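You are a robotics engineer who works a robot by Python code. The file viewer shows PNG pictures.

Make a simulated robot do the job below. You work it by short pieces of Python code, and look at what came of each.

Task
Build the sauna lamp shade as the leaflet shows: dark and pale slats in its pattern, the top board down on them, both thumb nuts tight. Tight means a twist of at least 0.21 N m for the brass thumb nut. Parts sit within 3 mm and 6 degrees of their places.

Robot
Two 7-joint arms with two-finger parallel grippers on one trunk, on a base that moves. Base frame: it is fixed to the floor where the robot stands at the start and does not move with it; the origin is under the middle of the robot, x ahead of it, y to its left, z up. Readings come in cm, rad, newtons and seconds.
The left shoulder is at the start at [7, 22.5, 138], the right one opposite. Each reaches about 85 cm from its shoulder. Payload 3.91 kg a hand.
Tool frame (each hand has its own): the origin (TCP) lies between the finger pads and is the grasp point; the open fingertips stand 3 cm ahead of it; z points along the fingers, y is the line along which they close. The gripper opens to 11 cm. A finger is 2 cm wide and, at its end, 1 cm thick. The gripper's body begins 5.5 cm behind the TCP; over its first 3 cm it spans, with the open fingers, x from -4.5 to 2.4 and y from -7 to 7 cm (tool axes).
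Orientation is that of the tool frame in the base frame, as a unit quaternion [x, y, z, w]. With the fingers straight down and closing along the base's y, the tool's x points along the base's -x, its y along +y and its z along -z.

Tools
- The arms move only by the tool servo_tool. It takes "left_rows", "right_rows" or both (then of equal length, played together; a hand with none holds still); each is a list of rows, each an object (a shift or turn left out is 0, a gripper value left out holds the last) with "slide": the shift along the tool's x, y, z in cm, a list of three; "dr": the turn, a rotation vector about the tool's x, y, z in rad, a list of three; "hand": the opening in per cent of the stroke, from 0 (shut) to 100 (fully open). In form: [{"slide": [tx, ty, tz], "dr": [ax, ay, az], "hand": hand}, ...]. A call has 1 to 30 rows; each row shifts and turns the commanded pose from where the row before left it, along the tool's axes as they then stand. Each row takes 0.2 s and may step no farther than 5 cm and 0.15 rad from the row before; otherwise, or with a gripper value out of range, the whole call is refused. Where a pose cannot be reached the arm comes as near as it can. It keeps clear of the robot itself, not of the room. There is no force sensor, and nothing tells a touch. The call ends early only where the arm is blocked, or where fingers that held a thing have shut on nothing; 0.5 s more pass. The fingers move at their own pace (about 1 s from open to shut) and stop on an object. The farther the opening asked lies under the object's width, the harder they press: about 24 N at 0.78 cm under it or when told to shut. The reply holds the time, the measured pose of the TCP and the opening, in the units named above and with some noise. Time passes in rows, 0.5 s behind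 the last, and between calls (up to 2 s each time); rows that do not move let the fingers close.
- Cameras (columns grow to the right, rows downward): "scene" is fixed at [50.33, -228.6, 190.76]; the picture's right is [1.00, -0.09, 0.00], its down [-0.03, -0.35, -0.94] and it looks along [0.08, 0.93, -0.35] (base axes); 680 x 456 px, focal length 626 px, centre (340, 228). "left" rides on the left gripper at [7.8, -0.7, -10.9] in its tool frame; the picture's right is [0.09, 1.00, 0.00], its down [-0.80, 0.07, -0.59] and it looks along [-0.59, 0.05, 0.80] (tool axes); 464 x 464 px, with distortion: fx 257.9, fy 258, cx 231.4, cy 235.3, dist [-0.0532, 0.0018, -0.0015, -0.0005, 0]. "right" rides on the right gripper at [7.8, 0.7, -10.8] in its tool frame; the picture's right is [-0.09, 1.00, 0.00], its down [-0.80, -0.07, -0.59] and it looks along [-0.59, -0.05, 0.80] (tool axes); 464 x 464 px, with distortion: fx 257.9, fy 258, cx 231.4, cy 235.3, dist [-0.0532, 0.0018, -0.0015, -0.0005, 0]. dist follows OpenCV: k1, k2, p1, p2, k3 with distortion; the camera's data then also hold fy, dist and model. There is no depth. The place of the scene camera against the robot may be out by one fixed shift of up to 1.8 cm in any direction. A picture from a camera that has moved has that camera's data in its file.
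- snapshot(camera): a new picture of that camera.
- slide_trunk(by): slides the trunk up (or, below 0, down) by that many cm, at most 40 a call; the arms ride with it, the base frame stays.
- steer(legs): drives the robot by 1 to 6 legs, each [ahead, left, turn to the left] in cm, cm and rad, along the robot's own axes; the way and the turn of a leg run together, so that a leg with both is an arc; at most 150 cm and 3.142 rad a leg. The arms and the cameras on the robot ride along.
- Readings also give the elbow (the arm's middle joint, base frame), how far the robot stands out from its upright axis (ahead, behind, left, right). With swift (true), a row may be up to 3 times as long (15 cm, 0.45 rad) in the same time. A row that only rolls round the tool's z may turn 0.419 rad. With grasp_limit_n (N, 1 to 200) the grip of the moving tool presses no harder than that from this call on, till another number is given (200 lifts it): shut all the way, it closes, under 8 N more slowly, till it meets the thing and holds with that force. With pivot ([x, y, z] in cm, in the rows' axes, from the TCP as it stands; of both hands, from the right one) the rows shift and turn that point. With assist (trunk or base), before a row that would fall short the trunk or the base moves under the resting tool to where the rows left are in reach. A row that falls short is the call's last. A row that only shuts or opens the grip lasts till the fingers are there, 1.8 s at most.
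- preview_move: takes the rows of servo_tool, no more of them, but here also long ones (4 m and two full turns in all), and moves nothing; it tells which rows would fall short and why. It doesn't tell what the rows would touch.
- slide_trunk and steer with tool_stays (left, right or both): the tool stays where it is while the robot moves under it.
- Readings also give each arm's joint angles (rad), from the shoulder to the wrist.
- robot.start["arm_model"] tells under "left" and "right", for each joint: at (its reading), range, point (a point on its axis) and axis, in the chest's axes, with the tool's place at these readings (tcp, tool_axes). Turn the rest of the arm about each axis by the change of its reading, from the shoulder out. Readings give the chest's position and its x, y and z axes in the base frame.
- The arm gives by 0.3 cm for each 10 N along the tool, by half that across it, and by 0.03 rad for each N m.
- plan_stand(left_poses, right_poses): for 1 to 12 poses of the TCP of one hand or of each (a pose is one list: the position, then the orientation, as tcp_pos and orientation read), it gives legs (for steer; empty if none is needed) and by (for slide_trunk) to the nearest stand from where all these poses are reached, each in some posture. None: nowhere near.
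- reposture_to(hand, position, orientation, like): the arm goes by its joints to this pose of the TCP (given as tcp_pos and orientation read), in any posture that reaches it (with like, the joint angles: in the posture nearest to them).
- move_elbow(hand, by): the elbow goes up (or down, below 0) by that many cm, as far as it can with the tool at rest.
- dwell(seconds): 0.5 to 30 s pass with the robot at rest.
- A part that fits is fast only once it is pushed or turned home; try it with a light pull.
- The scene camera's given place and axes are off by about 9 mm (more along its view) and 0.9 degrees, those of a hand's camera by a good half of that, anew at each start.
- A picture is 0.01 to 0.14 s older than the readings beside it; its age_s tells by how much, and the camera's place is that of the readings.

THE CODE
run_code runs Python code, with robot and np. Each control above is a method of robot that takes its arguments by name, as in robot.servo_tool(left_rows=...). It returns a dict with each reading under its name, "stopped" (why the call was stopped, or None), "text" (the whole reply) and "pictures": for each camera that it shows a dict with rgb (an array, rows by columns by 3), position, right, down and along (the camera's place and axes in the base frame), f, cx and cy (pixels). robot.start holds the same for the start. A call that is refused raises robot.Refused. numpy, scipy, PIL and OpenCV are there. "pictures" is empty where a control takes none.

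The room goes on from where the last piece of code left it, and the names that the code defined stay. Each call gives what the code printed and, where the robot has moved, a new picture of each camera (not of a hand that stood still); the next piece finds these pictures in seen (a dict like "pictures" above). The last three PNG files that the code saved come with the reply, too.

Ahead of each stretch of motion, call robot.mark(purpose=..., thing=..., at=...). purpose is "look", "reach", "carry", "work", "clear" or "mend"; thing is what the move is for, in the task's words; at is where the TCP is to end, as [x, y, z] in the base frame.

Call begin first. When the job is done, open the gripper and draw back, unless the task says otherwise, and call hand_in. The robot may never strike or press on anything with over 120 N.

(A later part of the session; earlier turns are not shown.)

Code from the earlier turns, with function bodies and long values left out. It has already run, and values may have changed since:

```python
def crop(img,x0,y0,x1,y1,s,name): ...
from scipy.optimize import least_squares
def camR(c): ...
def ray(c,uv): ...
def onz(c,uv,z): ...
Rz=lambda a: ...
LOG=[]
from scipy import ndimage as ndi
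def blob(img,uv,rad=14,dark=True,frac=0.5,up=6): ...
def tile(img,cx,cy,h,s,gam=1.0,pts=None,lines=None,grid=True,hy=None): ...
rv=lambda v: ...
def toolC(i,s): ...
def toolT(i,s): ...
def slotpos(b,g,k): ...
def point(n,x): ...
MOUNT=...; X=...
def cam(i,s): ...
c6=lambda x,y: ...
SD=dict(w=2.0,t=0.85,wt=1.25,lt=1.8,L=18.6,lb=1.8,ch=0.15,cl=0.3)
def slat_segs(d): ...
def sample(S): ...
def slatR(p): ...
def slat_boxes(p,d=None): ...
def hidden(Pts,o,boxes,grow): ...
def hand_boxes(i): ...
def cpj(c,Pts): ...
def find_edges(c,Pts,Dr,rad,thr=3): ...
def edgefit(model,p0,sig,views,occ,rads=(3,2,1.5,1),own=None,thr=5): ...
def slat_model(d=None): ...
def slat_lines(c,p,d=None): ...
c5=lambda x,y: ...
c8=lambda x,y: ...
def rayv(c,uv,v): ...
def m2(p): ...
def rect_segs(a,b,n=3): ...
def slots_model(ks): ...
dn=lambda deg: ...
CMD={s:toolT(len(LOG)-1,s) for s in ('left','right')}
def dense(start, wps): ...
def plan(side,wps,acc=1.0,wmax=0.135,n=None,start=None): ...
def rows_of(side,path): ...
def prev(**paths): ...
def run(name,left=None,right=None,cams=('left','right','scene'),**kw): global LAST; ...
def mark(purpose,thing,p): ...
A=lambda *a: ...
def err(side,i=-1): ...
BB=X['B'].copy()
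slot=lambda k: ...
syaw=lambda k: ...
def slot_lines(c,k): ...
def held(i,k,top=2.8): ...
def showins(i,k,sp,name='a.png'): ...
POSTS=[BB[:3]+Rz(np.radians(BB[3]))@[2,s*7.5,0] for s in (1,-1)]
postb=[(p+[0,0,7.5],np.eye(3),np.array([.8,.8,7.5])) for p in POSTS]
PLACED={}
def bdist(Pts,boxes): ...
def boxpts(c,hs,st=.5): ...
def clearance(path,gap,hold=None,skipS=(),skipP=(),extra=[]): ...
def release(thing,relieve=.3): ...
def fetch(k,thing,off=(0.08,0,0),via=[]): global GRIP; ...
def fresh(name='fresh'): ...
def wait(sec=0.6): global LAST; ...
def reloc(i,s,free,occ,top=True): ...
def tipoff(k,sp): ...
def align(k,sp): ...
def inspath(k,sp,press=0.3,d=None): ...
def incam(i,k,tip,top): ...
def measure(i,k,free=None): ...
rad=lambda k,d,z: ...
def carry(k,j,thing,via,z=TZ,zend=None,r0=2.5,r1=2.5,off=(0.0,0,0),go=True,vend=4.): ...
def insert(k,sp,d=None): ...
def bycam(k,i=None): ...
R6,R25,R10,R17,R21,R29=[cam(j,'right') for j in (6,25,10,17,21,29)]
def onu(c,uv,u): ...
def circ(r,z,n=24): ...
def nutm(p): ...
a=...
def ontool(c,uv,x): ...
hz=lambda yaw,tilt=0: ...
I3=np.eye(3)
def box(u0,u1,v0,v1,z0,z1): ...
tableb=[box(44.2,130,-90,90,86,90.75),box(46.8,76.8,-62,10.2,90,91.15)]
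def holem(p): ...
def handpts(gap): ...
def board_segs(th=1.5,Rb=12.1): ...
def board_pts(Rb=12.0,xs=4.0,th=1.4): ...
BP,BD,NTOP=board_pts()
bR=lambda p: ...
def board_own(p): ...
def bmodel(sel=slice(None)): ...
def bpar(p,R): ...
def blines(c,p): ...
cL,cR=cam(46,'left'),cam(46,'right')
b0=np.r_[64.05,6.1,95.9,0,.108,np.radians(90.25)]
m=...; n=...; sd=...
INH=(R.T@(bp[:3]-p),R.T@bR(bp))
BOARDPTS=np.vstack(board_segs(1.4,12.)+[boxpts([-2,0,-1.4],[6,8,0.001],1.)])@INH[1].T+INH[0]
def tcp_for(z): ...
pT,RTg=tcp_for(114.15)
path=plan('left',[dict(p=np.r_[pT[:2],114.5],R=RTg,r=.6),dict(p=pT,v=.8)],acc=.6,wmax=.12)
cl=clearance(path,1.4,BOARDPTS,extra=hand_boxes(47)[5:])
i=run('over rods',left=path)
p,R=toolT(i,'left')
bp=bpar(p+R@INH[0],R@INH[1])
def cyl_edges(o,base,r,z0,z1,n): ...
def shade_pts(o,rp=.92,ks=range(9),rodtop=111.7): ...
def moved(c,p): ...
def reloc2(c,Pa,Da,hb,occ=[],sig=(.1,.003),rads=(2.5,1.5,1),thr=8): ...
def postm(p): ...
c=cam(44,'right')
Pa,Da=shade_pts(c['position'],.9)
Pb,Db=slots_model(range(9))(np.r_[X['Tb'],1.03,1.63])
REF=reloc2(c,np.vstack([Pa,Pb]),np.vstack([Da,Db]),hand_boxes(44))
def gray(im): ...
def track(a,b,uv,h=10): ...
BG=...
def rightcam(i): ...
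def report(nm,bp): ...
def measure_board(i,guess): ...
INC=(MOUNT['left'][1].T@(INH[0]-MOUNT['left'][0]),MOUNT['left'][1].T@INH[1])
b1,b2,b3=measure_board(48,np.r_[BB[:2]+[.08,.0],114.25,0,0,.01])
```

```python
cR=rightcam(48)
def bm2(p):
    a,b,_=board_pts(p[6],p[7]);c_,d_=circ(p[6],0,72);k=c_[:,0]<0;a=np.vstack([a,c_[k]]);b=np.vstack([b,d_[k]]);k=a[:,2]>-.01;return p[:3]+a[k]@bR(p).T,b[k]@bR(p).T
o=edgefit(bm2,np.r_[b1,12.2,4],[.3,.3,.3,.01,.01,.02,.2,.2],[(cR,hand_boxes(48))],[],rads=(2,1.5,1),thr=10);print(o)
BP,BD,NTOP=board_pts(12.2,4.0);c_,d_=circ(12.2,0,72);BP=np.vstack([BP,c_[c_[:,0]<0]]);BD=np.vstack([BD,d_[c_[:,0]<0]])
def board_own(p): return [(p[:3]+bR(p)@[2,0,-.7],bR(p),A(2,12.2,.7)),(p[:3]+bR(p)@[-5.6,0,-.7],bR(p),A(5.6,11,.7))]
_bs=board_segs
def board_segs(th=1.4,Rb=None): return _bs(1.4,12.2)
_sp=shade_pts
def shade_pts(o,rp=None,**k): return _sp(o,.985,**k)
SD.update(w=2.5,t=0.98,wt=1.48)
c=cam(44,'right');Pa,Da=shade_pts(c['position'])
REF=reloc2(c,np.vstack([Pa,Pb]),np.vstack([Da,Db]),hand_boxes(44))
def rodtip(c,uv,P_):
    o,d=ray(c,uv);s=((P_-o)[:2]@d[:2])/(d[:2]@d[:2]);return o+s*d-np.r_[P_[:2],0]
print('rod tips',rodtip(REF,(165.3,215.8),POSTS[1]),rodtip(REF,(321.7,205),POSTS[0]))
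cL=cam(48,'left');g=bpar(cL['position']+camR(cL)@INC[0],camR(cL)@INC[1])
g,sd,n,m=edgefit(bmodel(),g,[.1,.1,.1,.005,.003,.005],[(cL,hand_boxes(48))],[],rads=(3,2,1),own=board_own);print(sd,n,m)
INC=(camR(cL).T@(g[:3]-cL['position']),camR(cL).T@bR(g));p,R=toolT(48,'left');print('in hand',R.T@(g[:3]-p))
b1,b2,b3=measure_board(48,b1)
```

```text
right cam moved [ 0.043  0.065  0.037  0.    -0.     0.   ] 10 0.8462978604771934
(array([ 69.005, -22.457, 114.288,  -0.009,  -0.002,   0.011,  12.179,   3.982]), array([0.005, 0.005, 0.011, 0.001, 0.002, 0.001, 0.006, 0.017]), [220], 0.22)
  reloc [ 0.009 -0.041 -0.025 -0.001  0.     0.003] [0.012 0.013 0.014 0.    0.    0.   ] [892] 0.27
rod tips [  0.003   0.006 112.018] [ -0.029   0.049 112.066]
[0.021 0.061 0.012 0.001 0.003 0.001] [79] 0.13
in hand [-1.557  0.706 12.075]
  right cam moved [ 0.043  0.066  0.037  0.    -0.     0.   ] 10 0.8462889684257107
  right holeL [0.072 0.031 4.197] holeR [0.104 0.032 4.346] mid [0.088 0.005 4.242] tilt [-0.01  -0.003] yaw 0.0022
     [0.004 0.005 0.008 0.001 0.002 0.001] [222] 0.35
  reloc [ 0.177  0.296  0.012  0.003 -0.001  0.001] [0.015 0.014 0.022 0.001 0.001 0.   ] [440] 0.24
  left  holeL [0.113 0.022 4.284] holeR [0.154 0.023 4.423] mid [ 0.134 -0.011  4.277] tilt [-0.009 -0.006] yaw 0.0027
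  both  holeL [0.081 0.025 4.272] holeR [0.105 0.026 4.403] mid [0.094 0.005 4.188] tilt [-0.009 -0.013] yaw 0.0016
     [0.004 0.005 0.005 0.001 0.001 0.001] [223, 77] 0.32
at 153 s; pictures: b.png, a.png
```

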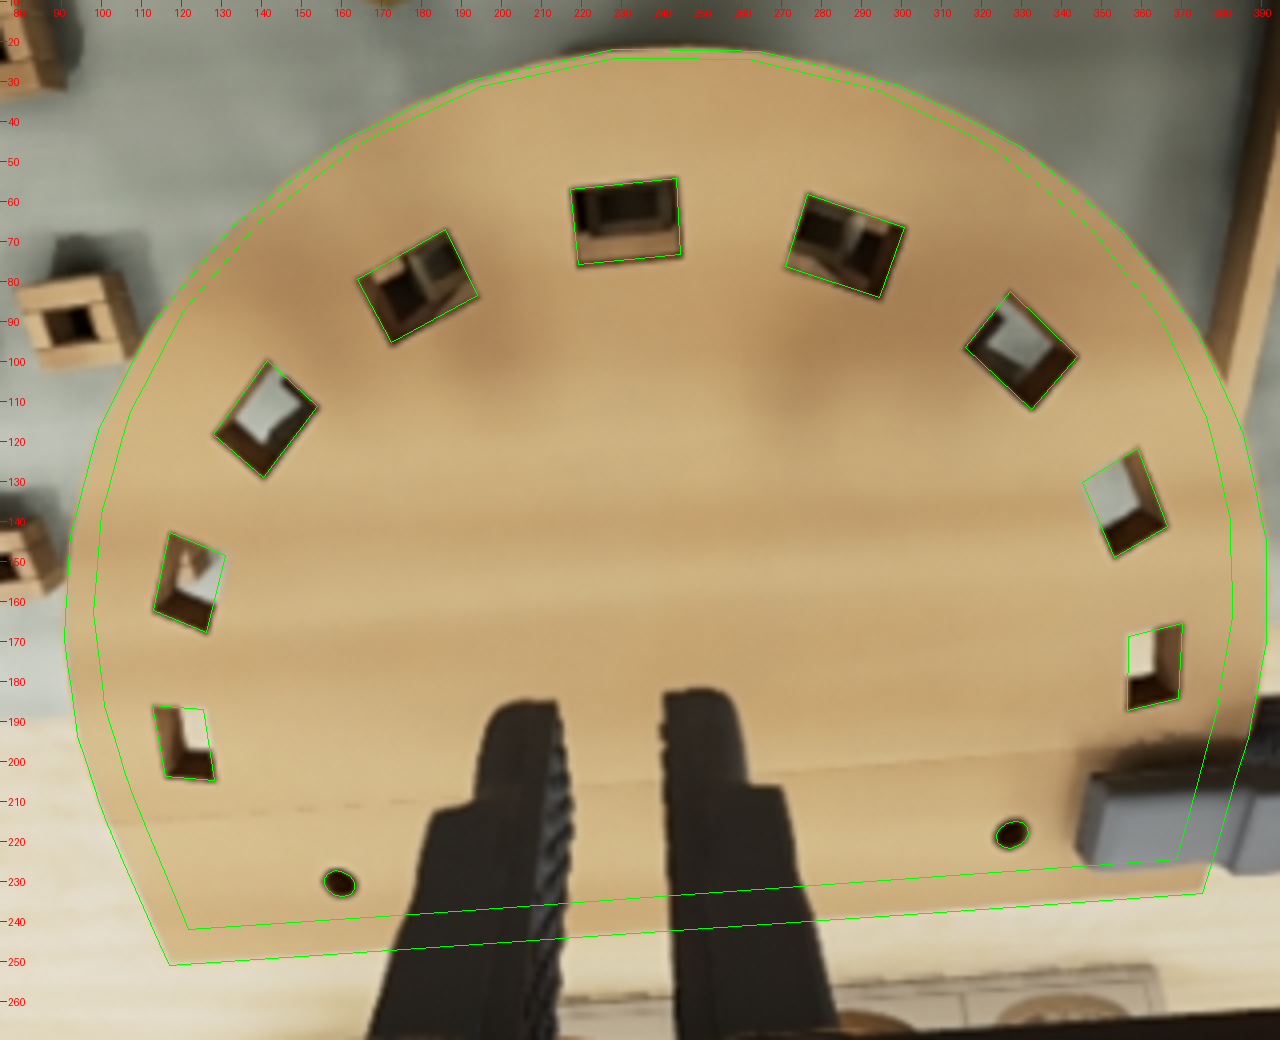

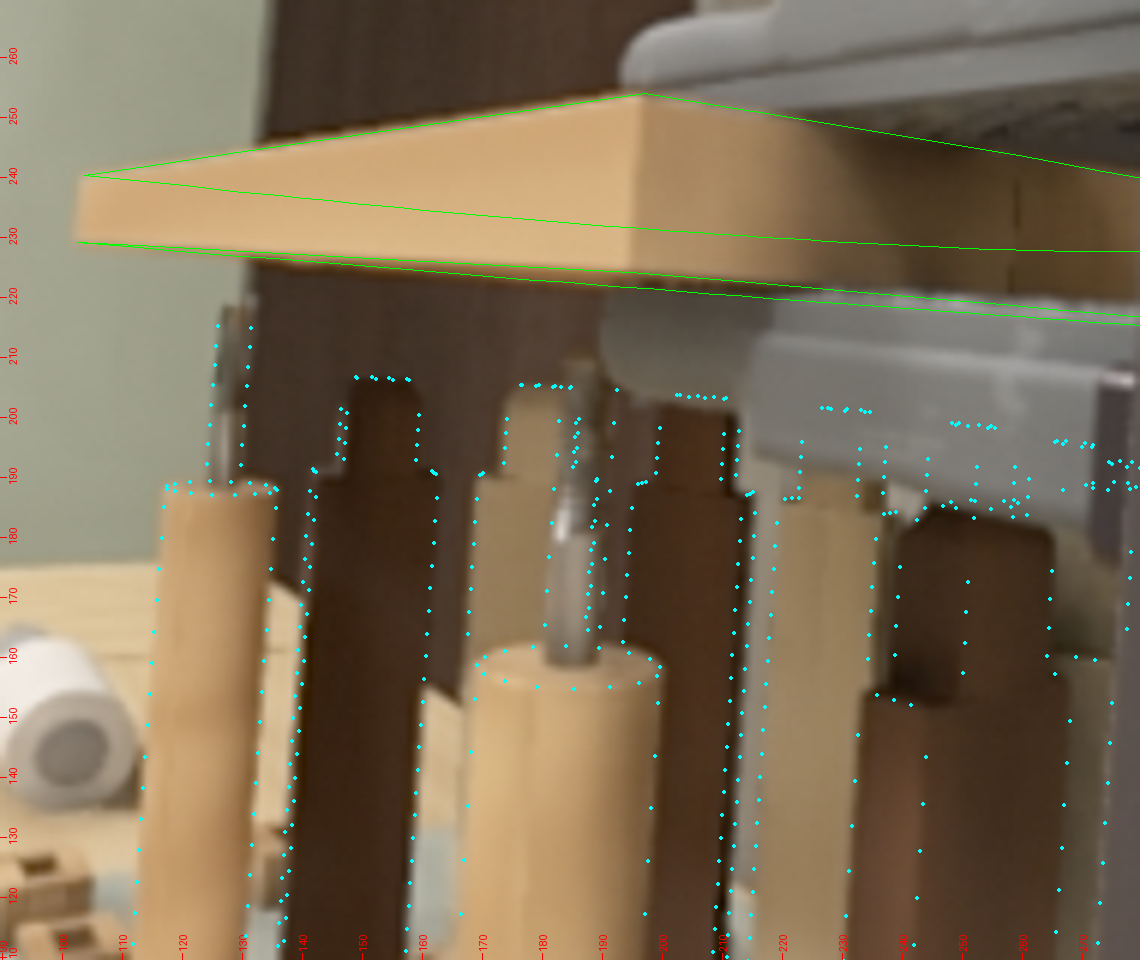

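```python
def bmove(d,w=(0,0,0),v=.5,name='board'):
    p,R=CMD['left'];path=plan('left',[dict(p=p+A(*d),R=rv(A(*w))@R,v=v)],acc=.4);return run(name,left=path)
i=bmove((-.075,-.02,-.58),(.005,.003,-.002));g=b1.copy();g[:3]+=[-.1,-.02,-.63];g[3:5]=-.004,0
b1,b2,b3=measure_board(i,g)
```

```text
49 board t 154.4 
   left [ 70.37 -10.62 113.19] err [-0.04 -0.11  0.35] [-0.003 -0.004  0.007] gap 1.34 [ 0.81  0.78 -1.03  1.32 -0.57  0.92 -0.87] chest z 138.08
  right cam moved [ 0.031  0.084  0.046 -0.    -0.     0.   ] 10 0.8217814383388031
  right holeL [0.048 0.058 3.654] holeR [0.071 0.059 3.647] mid [0.06  0.04  3.698] tilt [0.    0.004] yaw 0.0015
     [0.004 0.005 0.008 0.001 0.002 0.001] [222] 0.25
  reloc [ 0.193  0.289 -0.197 -0.002  0.003 -0.002] [0.014 0.014 0.02  0.001 0.001 0.   ] [440] 0.25
  left  holeL [0.112 0.117 3.711] holeR [0.144 0.117 3.765] mid [0.128 0.092 3.759] tilt [-0.004  0.002] yaw 0.0021
  both  holeL [0.058 0.06  3.702] holeR [0.074 0.06  3.734] mid [0.067 0.048 3.635] tilt [-0.002 -0.007] yaw 0.0011
     [0.004 0.005 0.005 0.001 0.001 0.001] [223, 77] 0.34
at 154 s; pictures: scene, left, b.png, a.png
```

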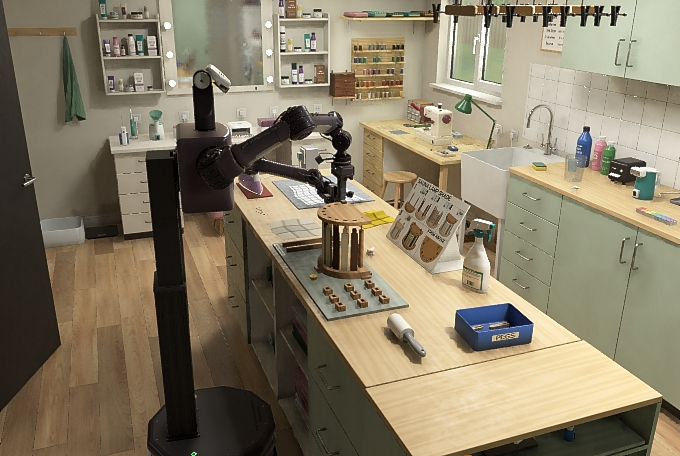

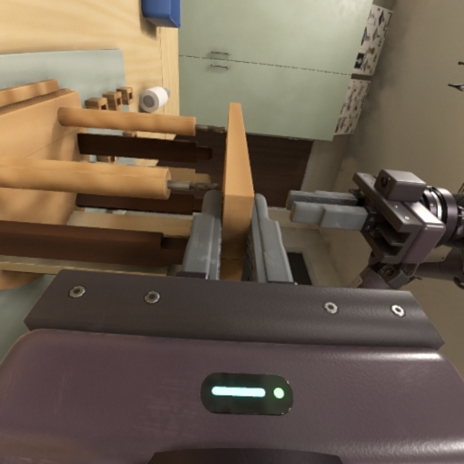

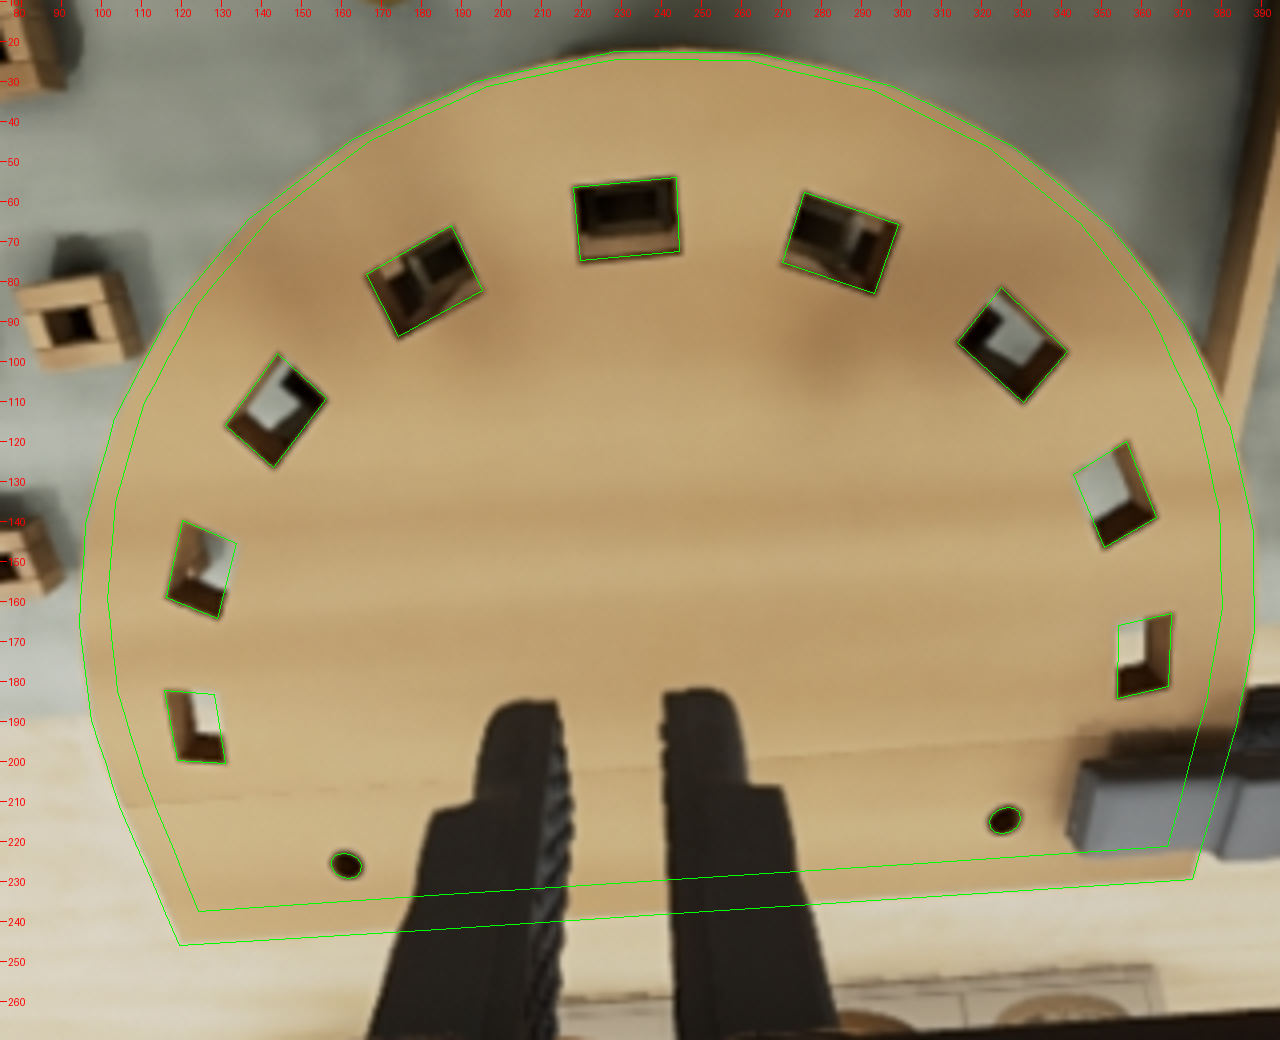

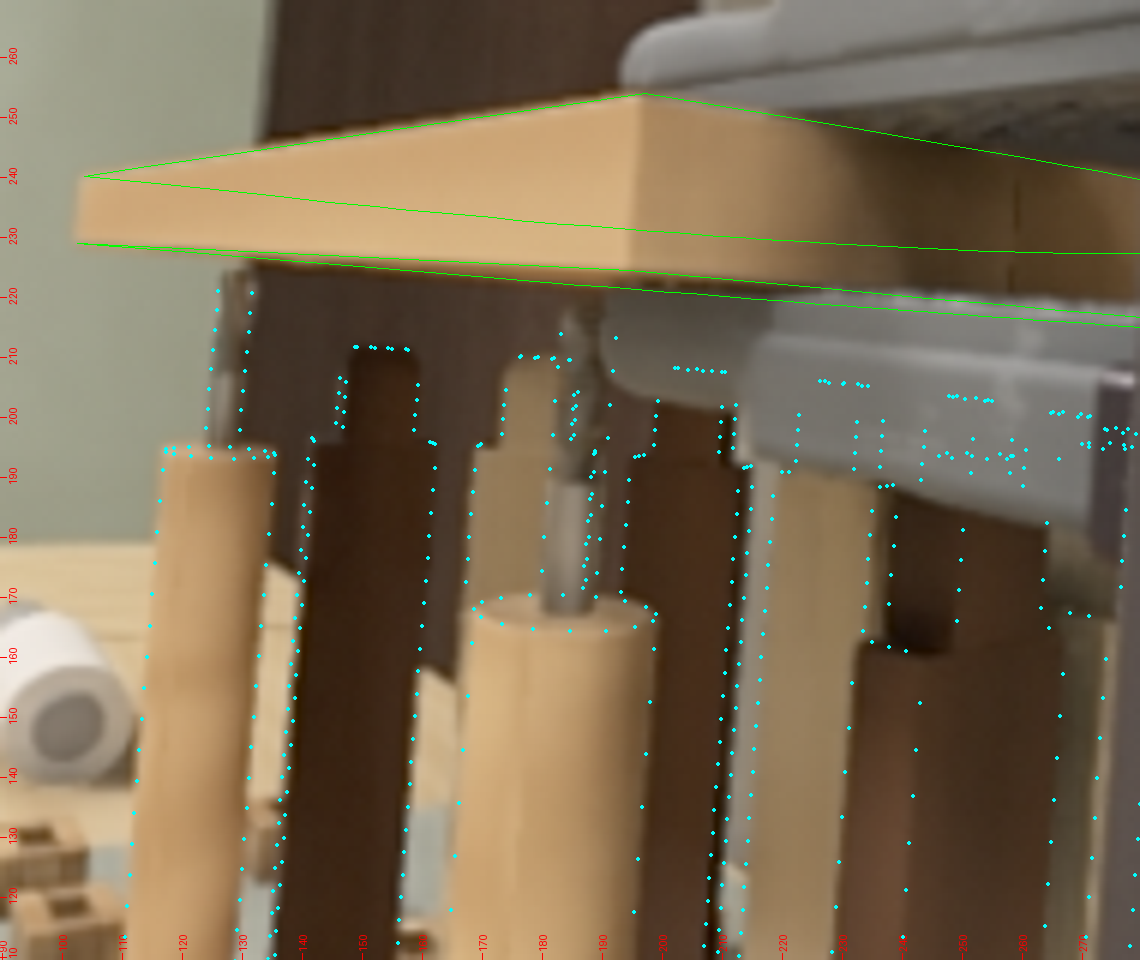

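```python
p,R=CMD['left'];d=A(-.085,-.07,0)
path=plan('left',[dict(p=p+d-[0,0,.1],R=rv([0,0,-.0015])@R,v=.15),dict(p=p+d-[0,0,.72],v=.3)],acc=.3)
i=run('on rods',left=path);g=b1.copy();g[:3]+=[-.07,-.06,-.65]
b1,b2,b3=measure_board(i,g)
```

```text
50 on rods t 155.5 
   left [ 70.24 -10.71 112.46] err [-0.08 -0.13  0.34] [-0.004 -0.001  0.   ] gap 1.34 [ 0.82  0.77 -1.04  1.3  -0.57  0.93 -0.88] chest z 138.08
  right cam moved [ 0.035  0.077  0.044 -0.    -0.     0.001] 10 0.7570789709723726
  right holeL [-0.068 -0.088  2.931] holeR [-0.147 -0.088  2.955] mid [-0.108 -0.025  3.004] tilt [-0.002  0.005] yaw -0.0053
     [0.004 0.005 0.008 0.001 0.002 0.001] [225] 0.25
  reloc [ 0.214  0.213 -0.159 -0.     0.001 -0.001] [0.015 0.013 0.019 0.001 0.001 0.   ] [433] 0.25
  left  holeL [-0.012 -0.065  2.982] holeR [-0.087 -0.065  3.027] mid [-0.05  -0.005  3.038] tilt [-0.003  0.003] yaw -0.005
  both  holeL [-0.057 -0.089  2.977] holeR [-0.145 -0.09   3.011] mid [-0.101 -0.02   2.967] tilt [-0.002 -0.002] yaw -0.0059
     [0.003 0.004 0.005 0.001 0.001 0.001] [225, 78] 0.26
at 156 s; pictures: scene, left, b.png, a.png
```

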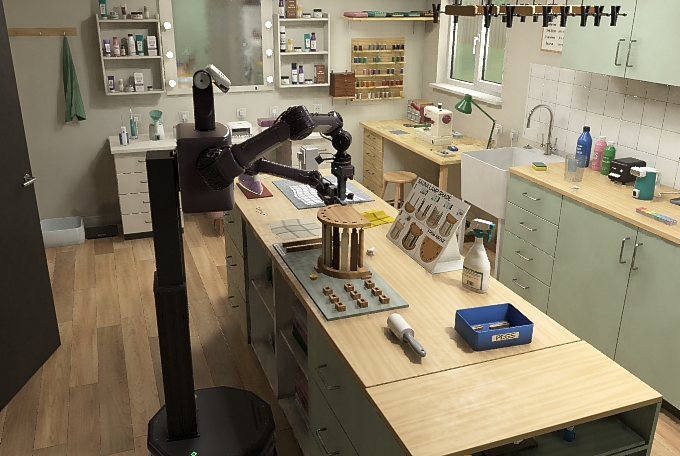

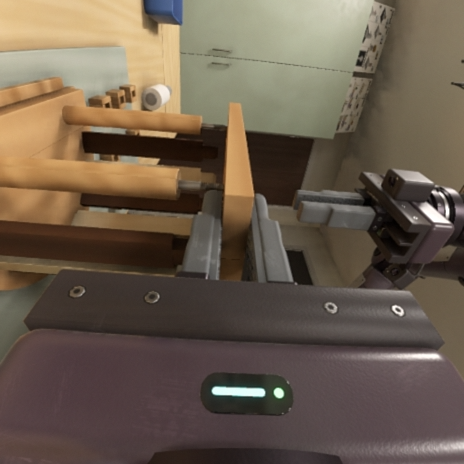

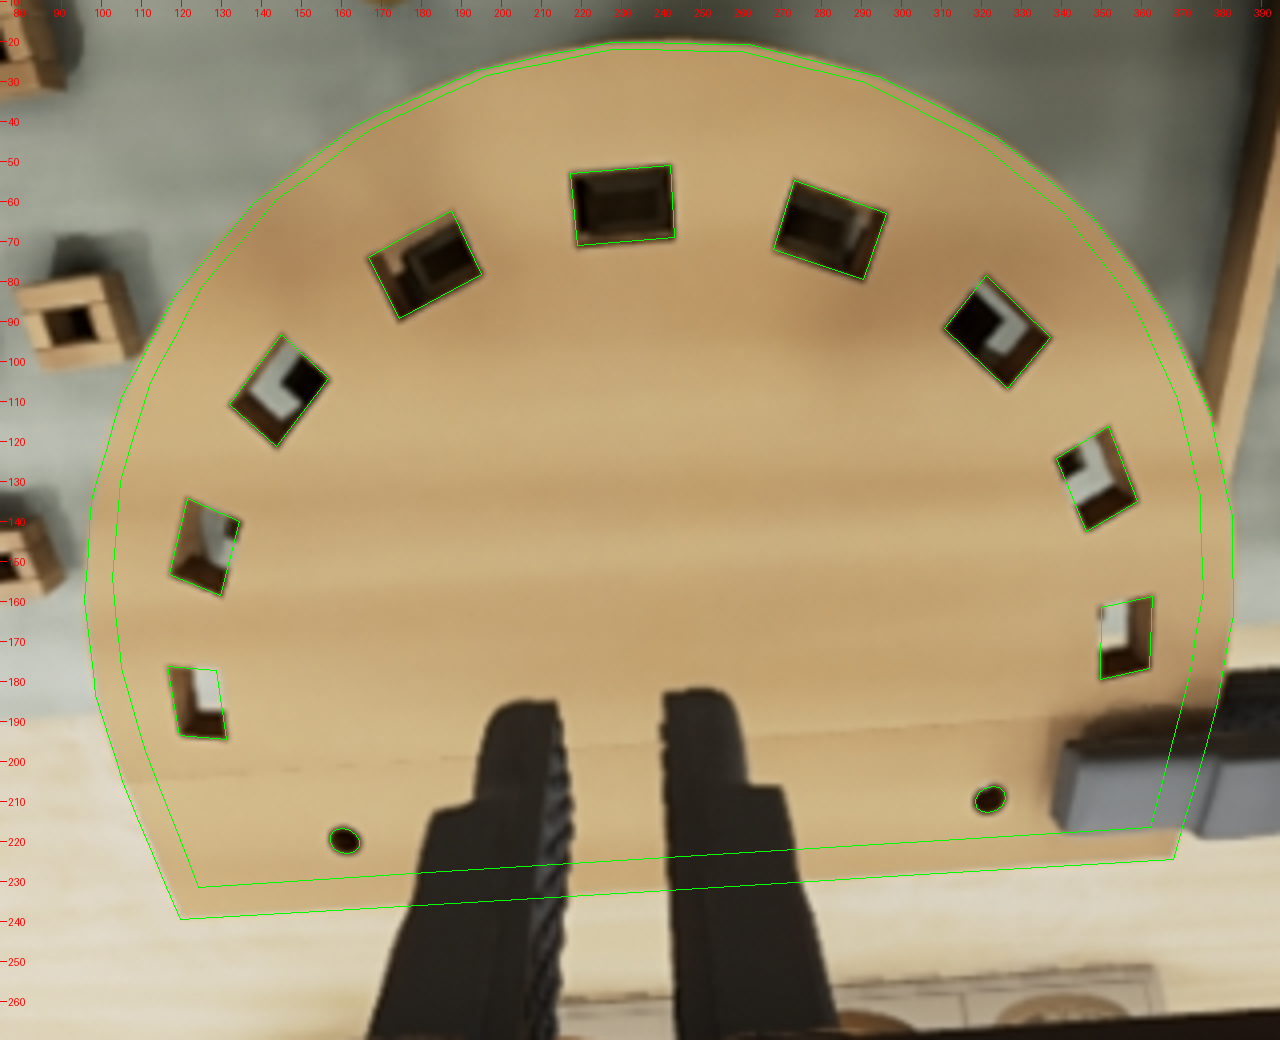

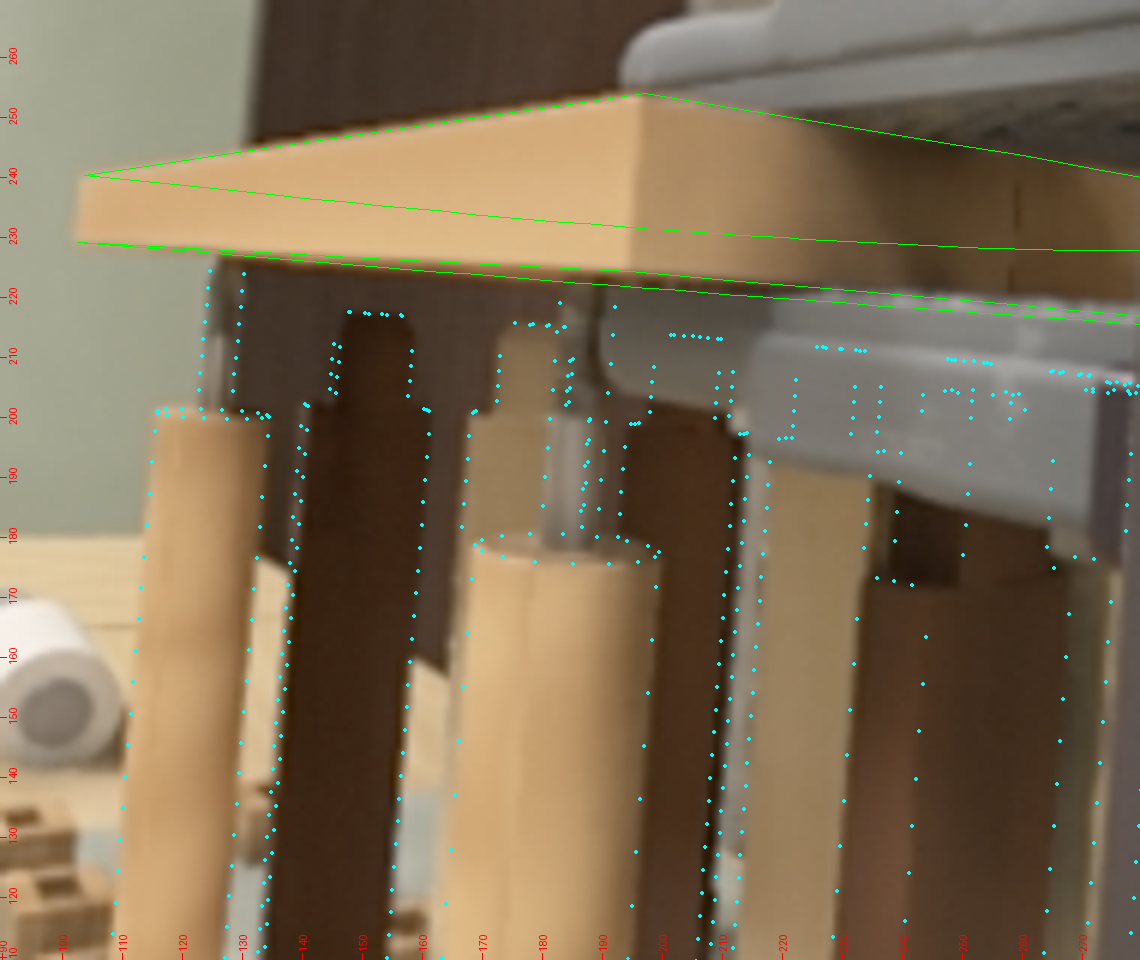

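```python
p,R=CMD['left'];d=A(.025,.04,0)
path=plan('left',[dict(p=p+d-[0,0,.4],R=rv([0,0,.0015])@R,v=.4),dict(p=p+d-[0,0,1.5],v=.4)],acc=.3)
i=run('on tenons',left=path);g=b1.copy();g[:3]+=[.05,.04,-1.5];g[5]+=.003
b1,b2,b3=measure_board(i,g)
```

```text
51 on tenons t 156.8 
   left [ 70.18 -10.59 110.96] err [-0.17 -0.06  0.34] [-0.002 -0.002 -0.001] gap 1.34 [ 0.81  0.76 -1.07  1.26 -0.56  0.95 -0.91] chest z 138.08
  right cam moved [ 0.037  0.072  0.045  0.    -0.     0.   ] 10 0.5509189662951712
  right holeL [-0.084  0.052  1.412] holeR [-0.163  0.052  1.431] mid [-0.124  0.116  1.503] tilt [-0.001  0.007] yaw -0.0053
     [0.004 0.005 0.009 0.001 0.002 0.001] [215] 0.23
  reloc [ 0.216  0.237 -0.187 -0.003  0.002  0.001] [0.015 0.015 0.021 0.001 0.001 0.   ] [387] 0.23
  left  holeL [-0.042  0.056  1.499] holeR [-0.09   0.056  1.562] mid [-0.066  0.094  1.577] tilt [-0.004  0.004] yaw -0.0032
  both  holeL [-0.069  0.052  1.485] holeR [-0.155  0.052  1.534] mid [-0.112  0.121  1.451] tilt [-0.003 -0.005] yaw -0.0057
     [0.003 0.005 0.006 0.001 0.001 0.001] [218, 76] 0.26
at 157 s; pictures: scene, left, b.png, a.png
```

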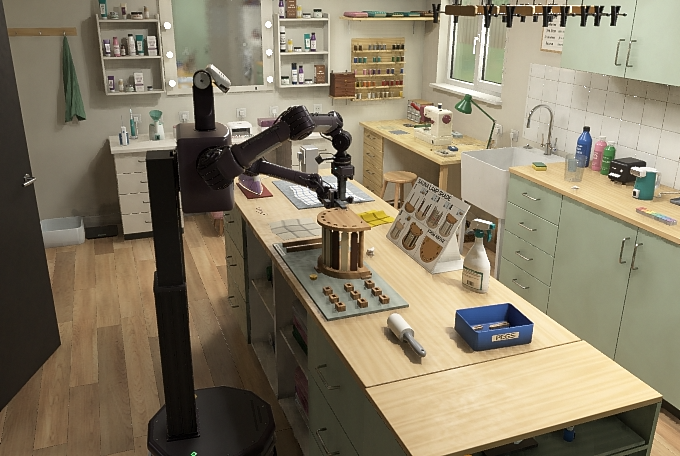

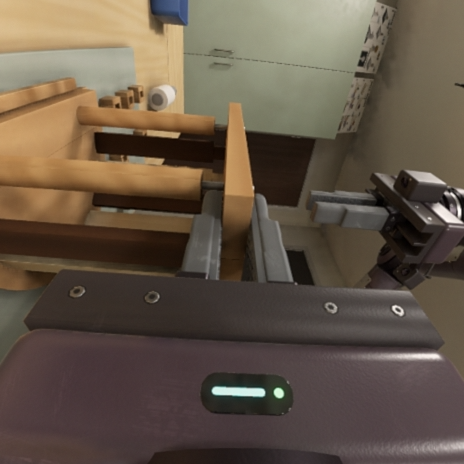

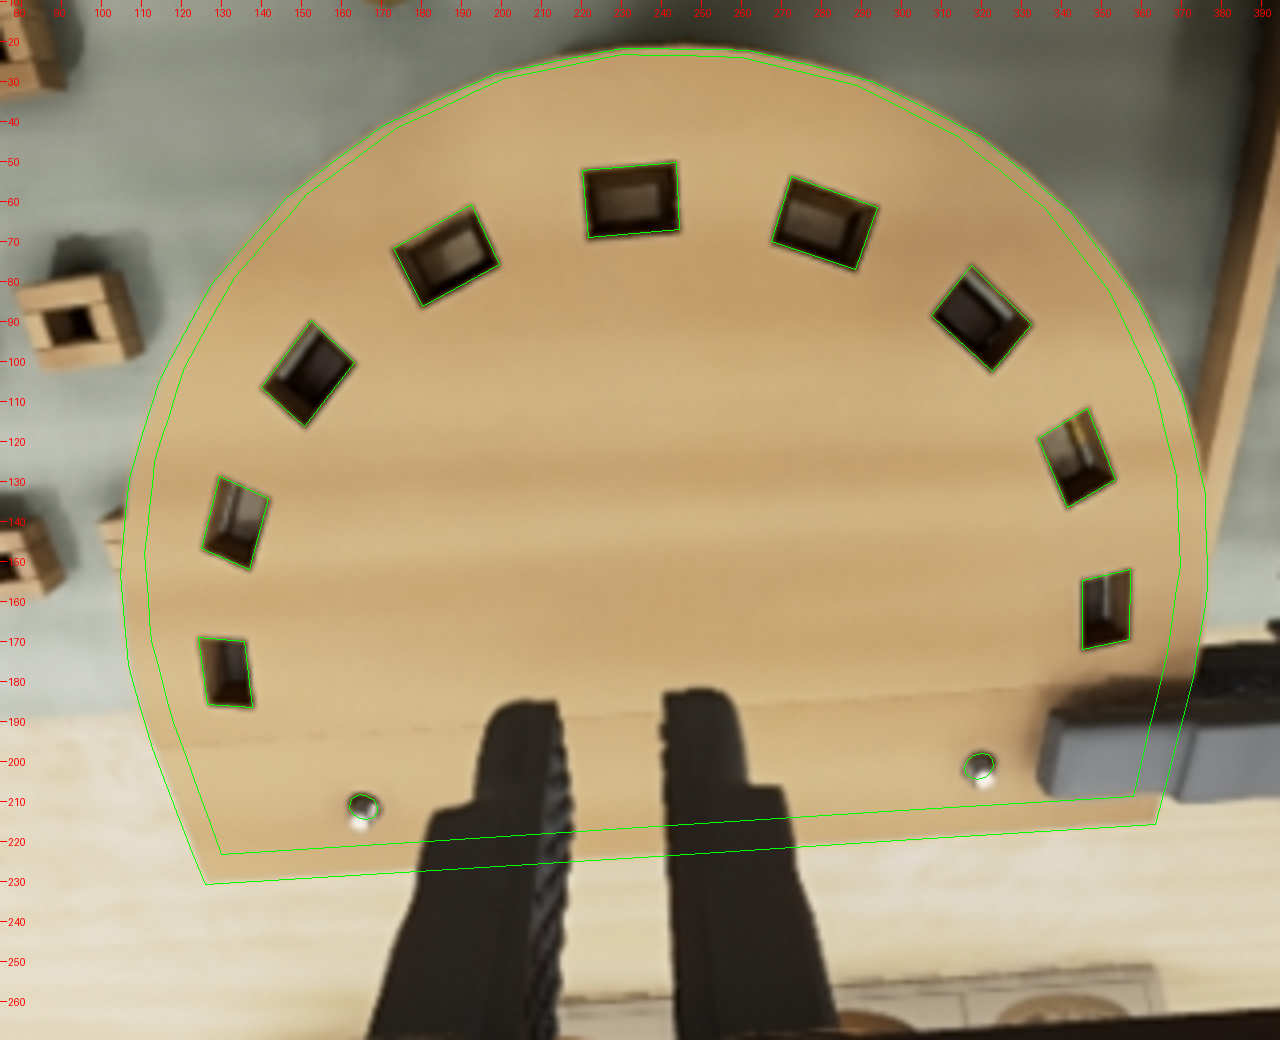

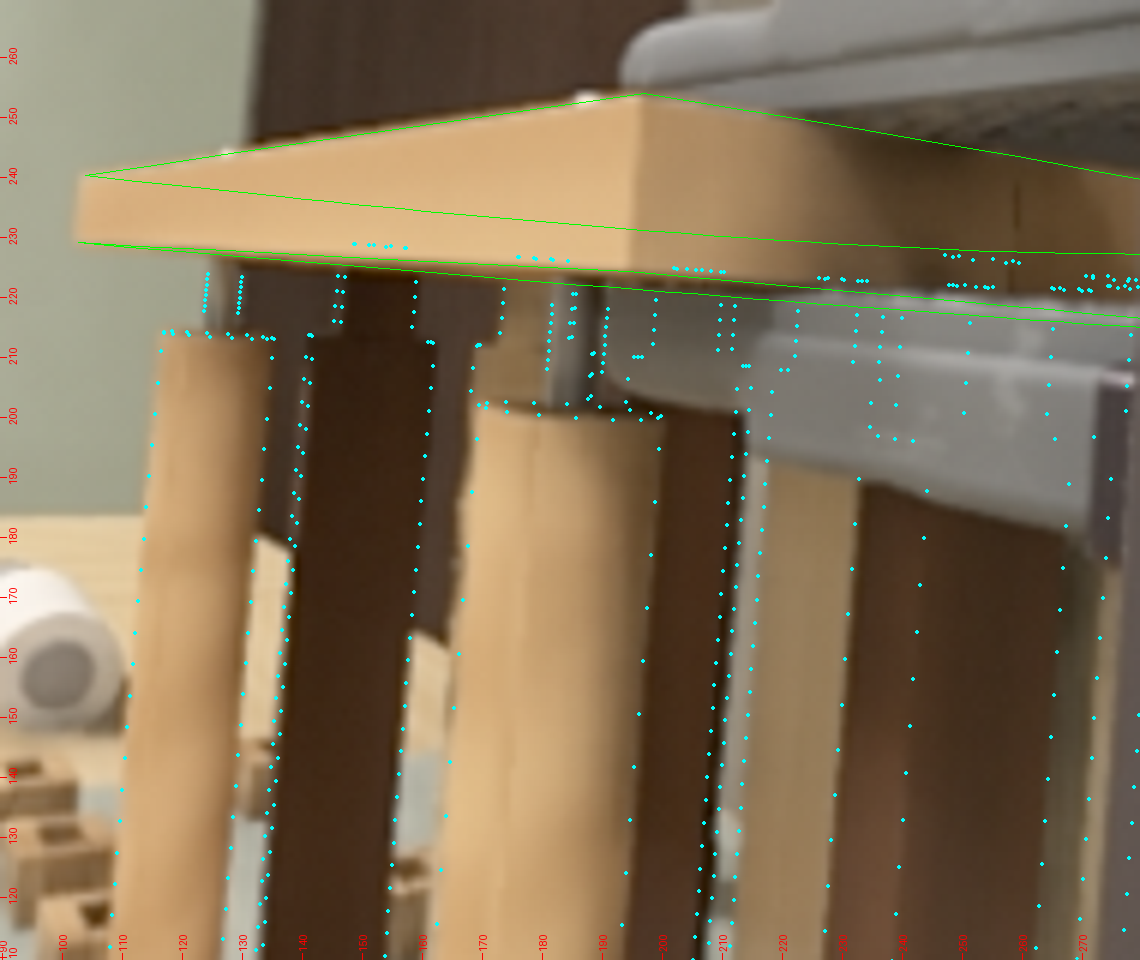

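```python
p,R=CMD['left'];d=A(.04,-.02,0)
path=plan('left',[dict(p=p+d-[0,0,.4],R=rv([0,0,.001])@R,v=.5),dict(p=p+d-[0,0,1.7],R=rv([.004,0,.001])@R,v=.5)],acc=.3)
i=run('board down',left=path);g=b1.copy();g[:3]+=[.05,-.03,-1.45];g[5]+=.002
b1,b2,b3=measure_board(i,g)
```

```text
52 board down t 158.1 
   left [ 70.19 -10.63 109.46] err [-0.2  -0.08  0.54] [-0.012 -0.004 -0.005] gap 1.34 [ 0.82  0.73 -1.1   1.21 -0.55  0.98 -0.93] chest z 138.02
  right cam moved [-0.015  0.112  0.096 -0.    -0.     0.   ] 11 0.8449863506819497
  right holeL [-0.064  0.033  0.002] holeR [-0.103  0.033  0.044] mid [-0.083  0.065  0.167] tilt [-0.003  0.012] yaw -0.0026
     [0.005 0.005 0.01  0.001 0.002 0.001] [218] 0.27
  reloc [ 0.161  0.205  0.057  0.004 -0.001  0.003] [0.019 0.026 0.069 0.003 0.002 0.   ] [299] 0.24
  left  holeL [-0.068 -0.032  0.139] holeR [-0.127 -0.033  0.185] mid [-0.098  0.015  0.15 ] tilt [-0.003 -0.001] yaw -0.004
  both  holeL [-0.038  0.031  0.118] holeR [-0.104  0.031  0.155] mid [-0.071  0.084  0.044] tilt [-0.002 -0.008] yaw -0.0044
     [0.005 0.005 0.007 0.001 0.002 0.001] [213, 78] 0.31
at 158 s; pictures: scene, left, b.png, a.png
```

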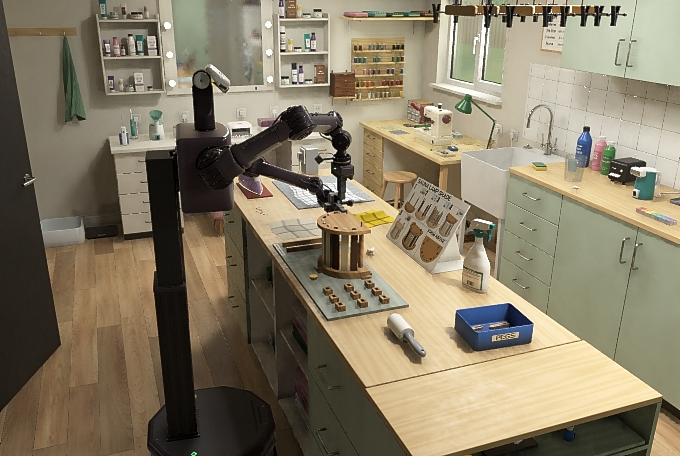

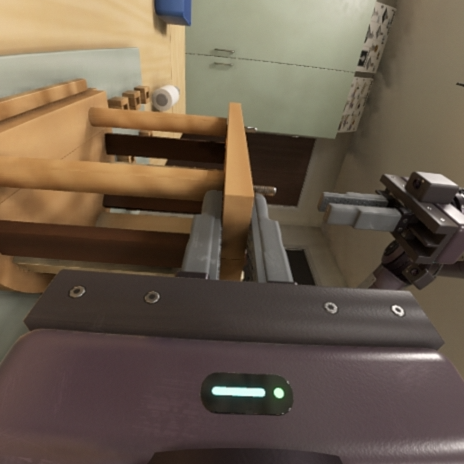

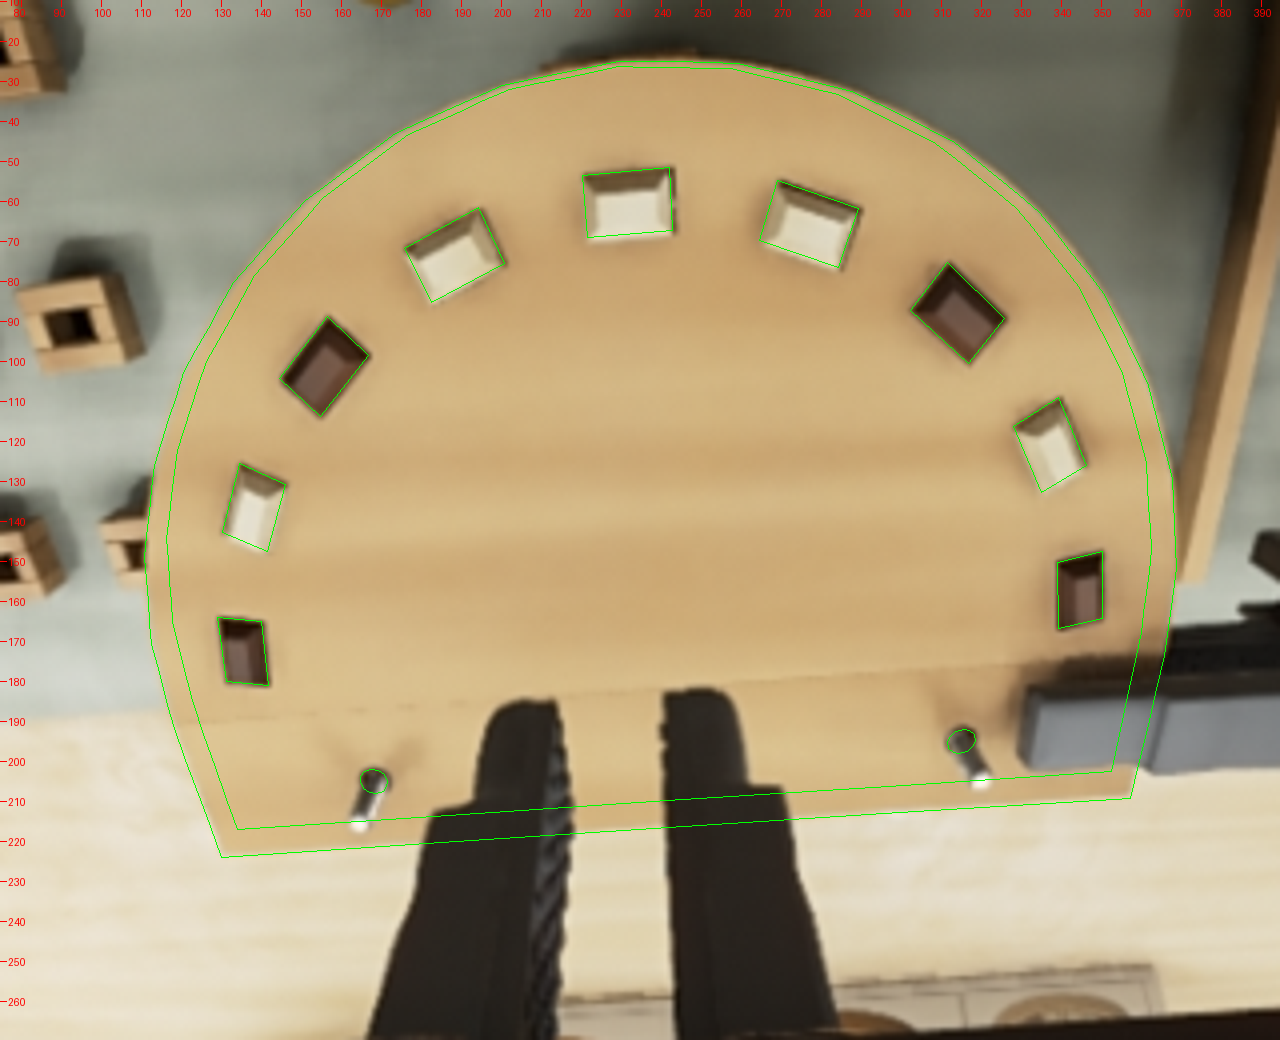

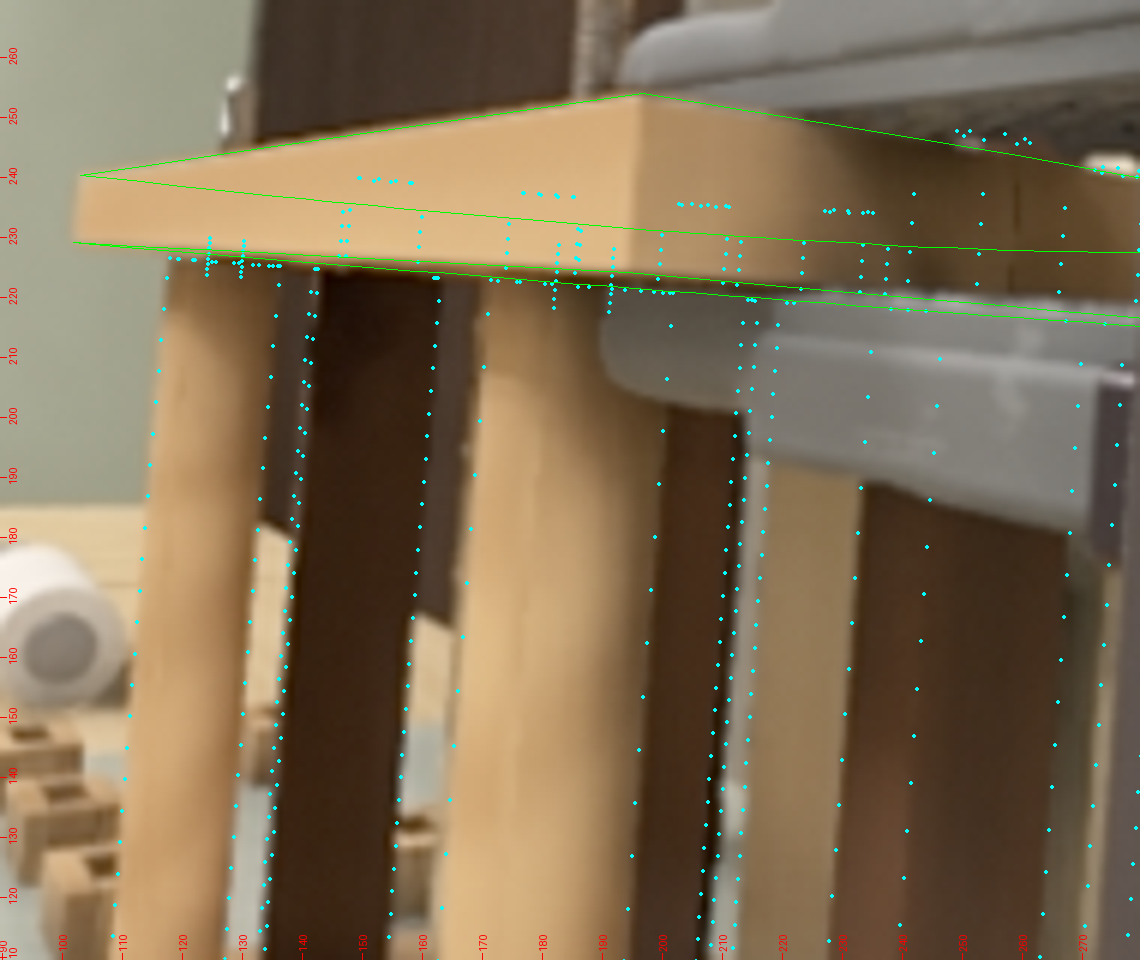

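```python
p,R=CMD['left'];p1=p+[0,0,.15];e=p1+[0,7,2.8]
path=[(p1,R,0.),(p1,R,42.)]+plan('left',[dict(p=p1+[0,4.6,0],r=1.2,v=2),dict(p=e,v=2)],start=(p1,R,42.),acc=.8)
assert prev(left=path)
mark('clear','top board',e);i=run('left off board',left=path)
cR=rightcam(i);b1,sd,n,m=edgefit(bmodel(),b1,[.3,.3,.3,.01,.01,.02],[(cR,hand_boxes(i))],[],rads=(2,1.5,1),own=board_own,thr=10);report('right',b1)
print('rod tips',[rodtip(cR,blob(255-cR['rgb'],uv,rad=5)[0],P_) for uv,P_ in (((164.5,215.5),POSTS[1]),((320,204.8),POSTS[0]))])
c=cam(i,'left');tile(c['rgb'],200,170,70,7,hy=100,gam=.7).rotate(90,expand=True).save('a.png')
def disc_boxes(z0,z1): return [(np.r_[BB[:2],(z0+z1)/2]+Rz(a)@[-6.1,0,0],Rz(a),A(6.1,1.1,(z1-z0)/2)) for a in np.radians(np.arange(-90,91,10))]+[(np.r_[BB[:2]+[2,0],(z0+z1)/2],I3,A(2.1,12.25,(z1-z0)/2))]
shadeb=disc_boxes(108.66,110.1)+disc_boxes(91.15,93.66)
N1=A(52.21,-29.6,92.58);N2=A(67.55,-7.48,92.58)
path=plan('right',[dict(p=A(51,-30.3,119),R=dn(55),r=5),dict(p=np.r_[N1[:2],102],R=dn(113),r=2),dict(p=np.r_[N1[:2],97.2],v=2.5)])
path=[(p,R,42.) for p,R,h in path]
cl=clearance(path,4.6,extra=shadeb+tableb);assert cl>1.2 and prev(right=path)
mark('reach','thumb nut',np.r_[N1[:2],94.45]);i=run('above nut1',right=path)
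c=cam(i,'right');a=circ(1.42,0)[0];a=np.vstack([a,a[:1]])
tile(c['rgb'],230,180,70,7,hy=70,lines=[cpj(c,N1+a)]).save('b.png')
print(edgefit(nutm,np.r_[N1,1.42],[.3,.3,.05,.03],[(c,hand_boxes(i))],[],rads=(4,2,1)))
```

```text
preview {'left': 9} every row is in reach
53 left off board t 160.8 
   left [ 70.2   -3.5  112.16] err [-0.2   0.06  0.29] [-0.005 -0.006  0.005] gap 4.61 [ 0.82  0.89 -1.06  1.27 -0.6   1.07 -0.92] chest z 138.01
  right cam moved [ 0.042  0.083  0.05  -0.     0.     0.   ] 12 1.2504756535395245
  right holeL [-0.021  0.008 -0.061] holeR [-0.063  0.008  0.009] mid [-0.042  0.042  0.035] tilt [-0.005  0.005] yaw -0.0028
rod tips [array([ -0.001,  -0.002, 112.074]), array([ -0.011,   0.019, 112.108])]
clearance [9.  8.4 7.9 7.4 7.  6.9 6.8 6.3 5.6 4.6 3.7 3.  2.6 2.2 0.4 0.4 0.4 0.3 0.3 1.2]
Traceback (most recent call last):
  File "code61", line 14, in <module>
    cl=clearance(path,4.6,extra=shadeb+tableb);assert cl>1.2 and prev(right=path)
                                                      ^^^^^^^^^^^^^^^^^^^^^^^^^^^
AssertionError
at 161 s; pictures: scene, left, a.png
```

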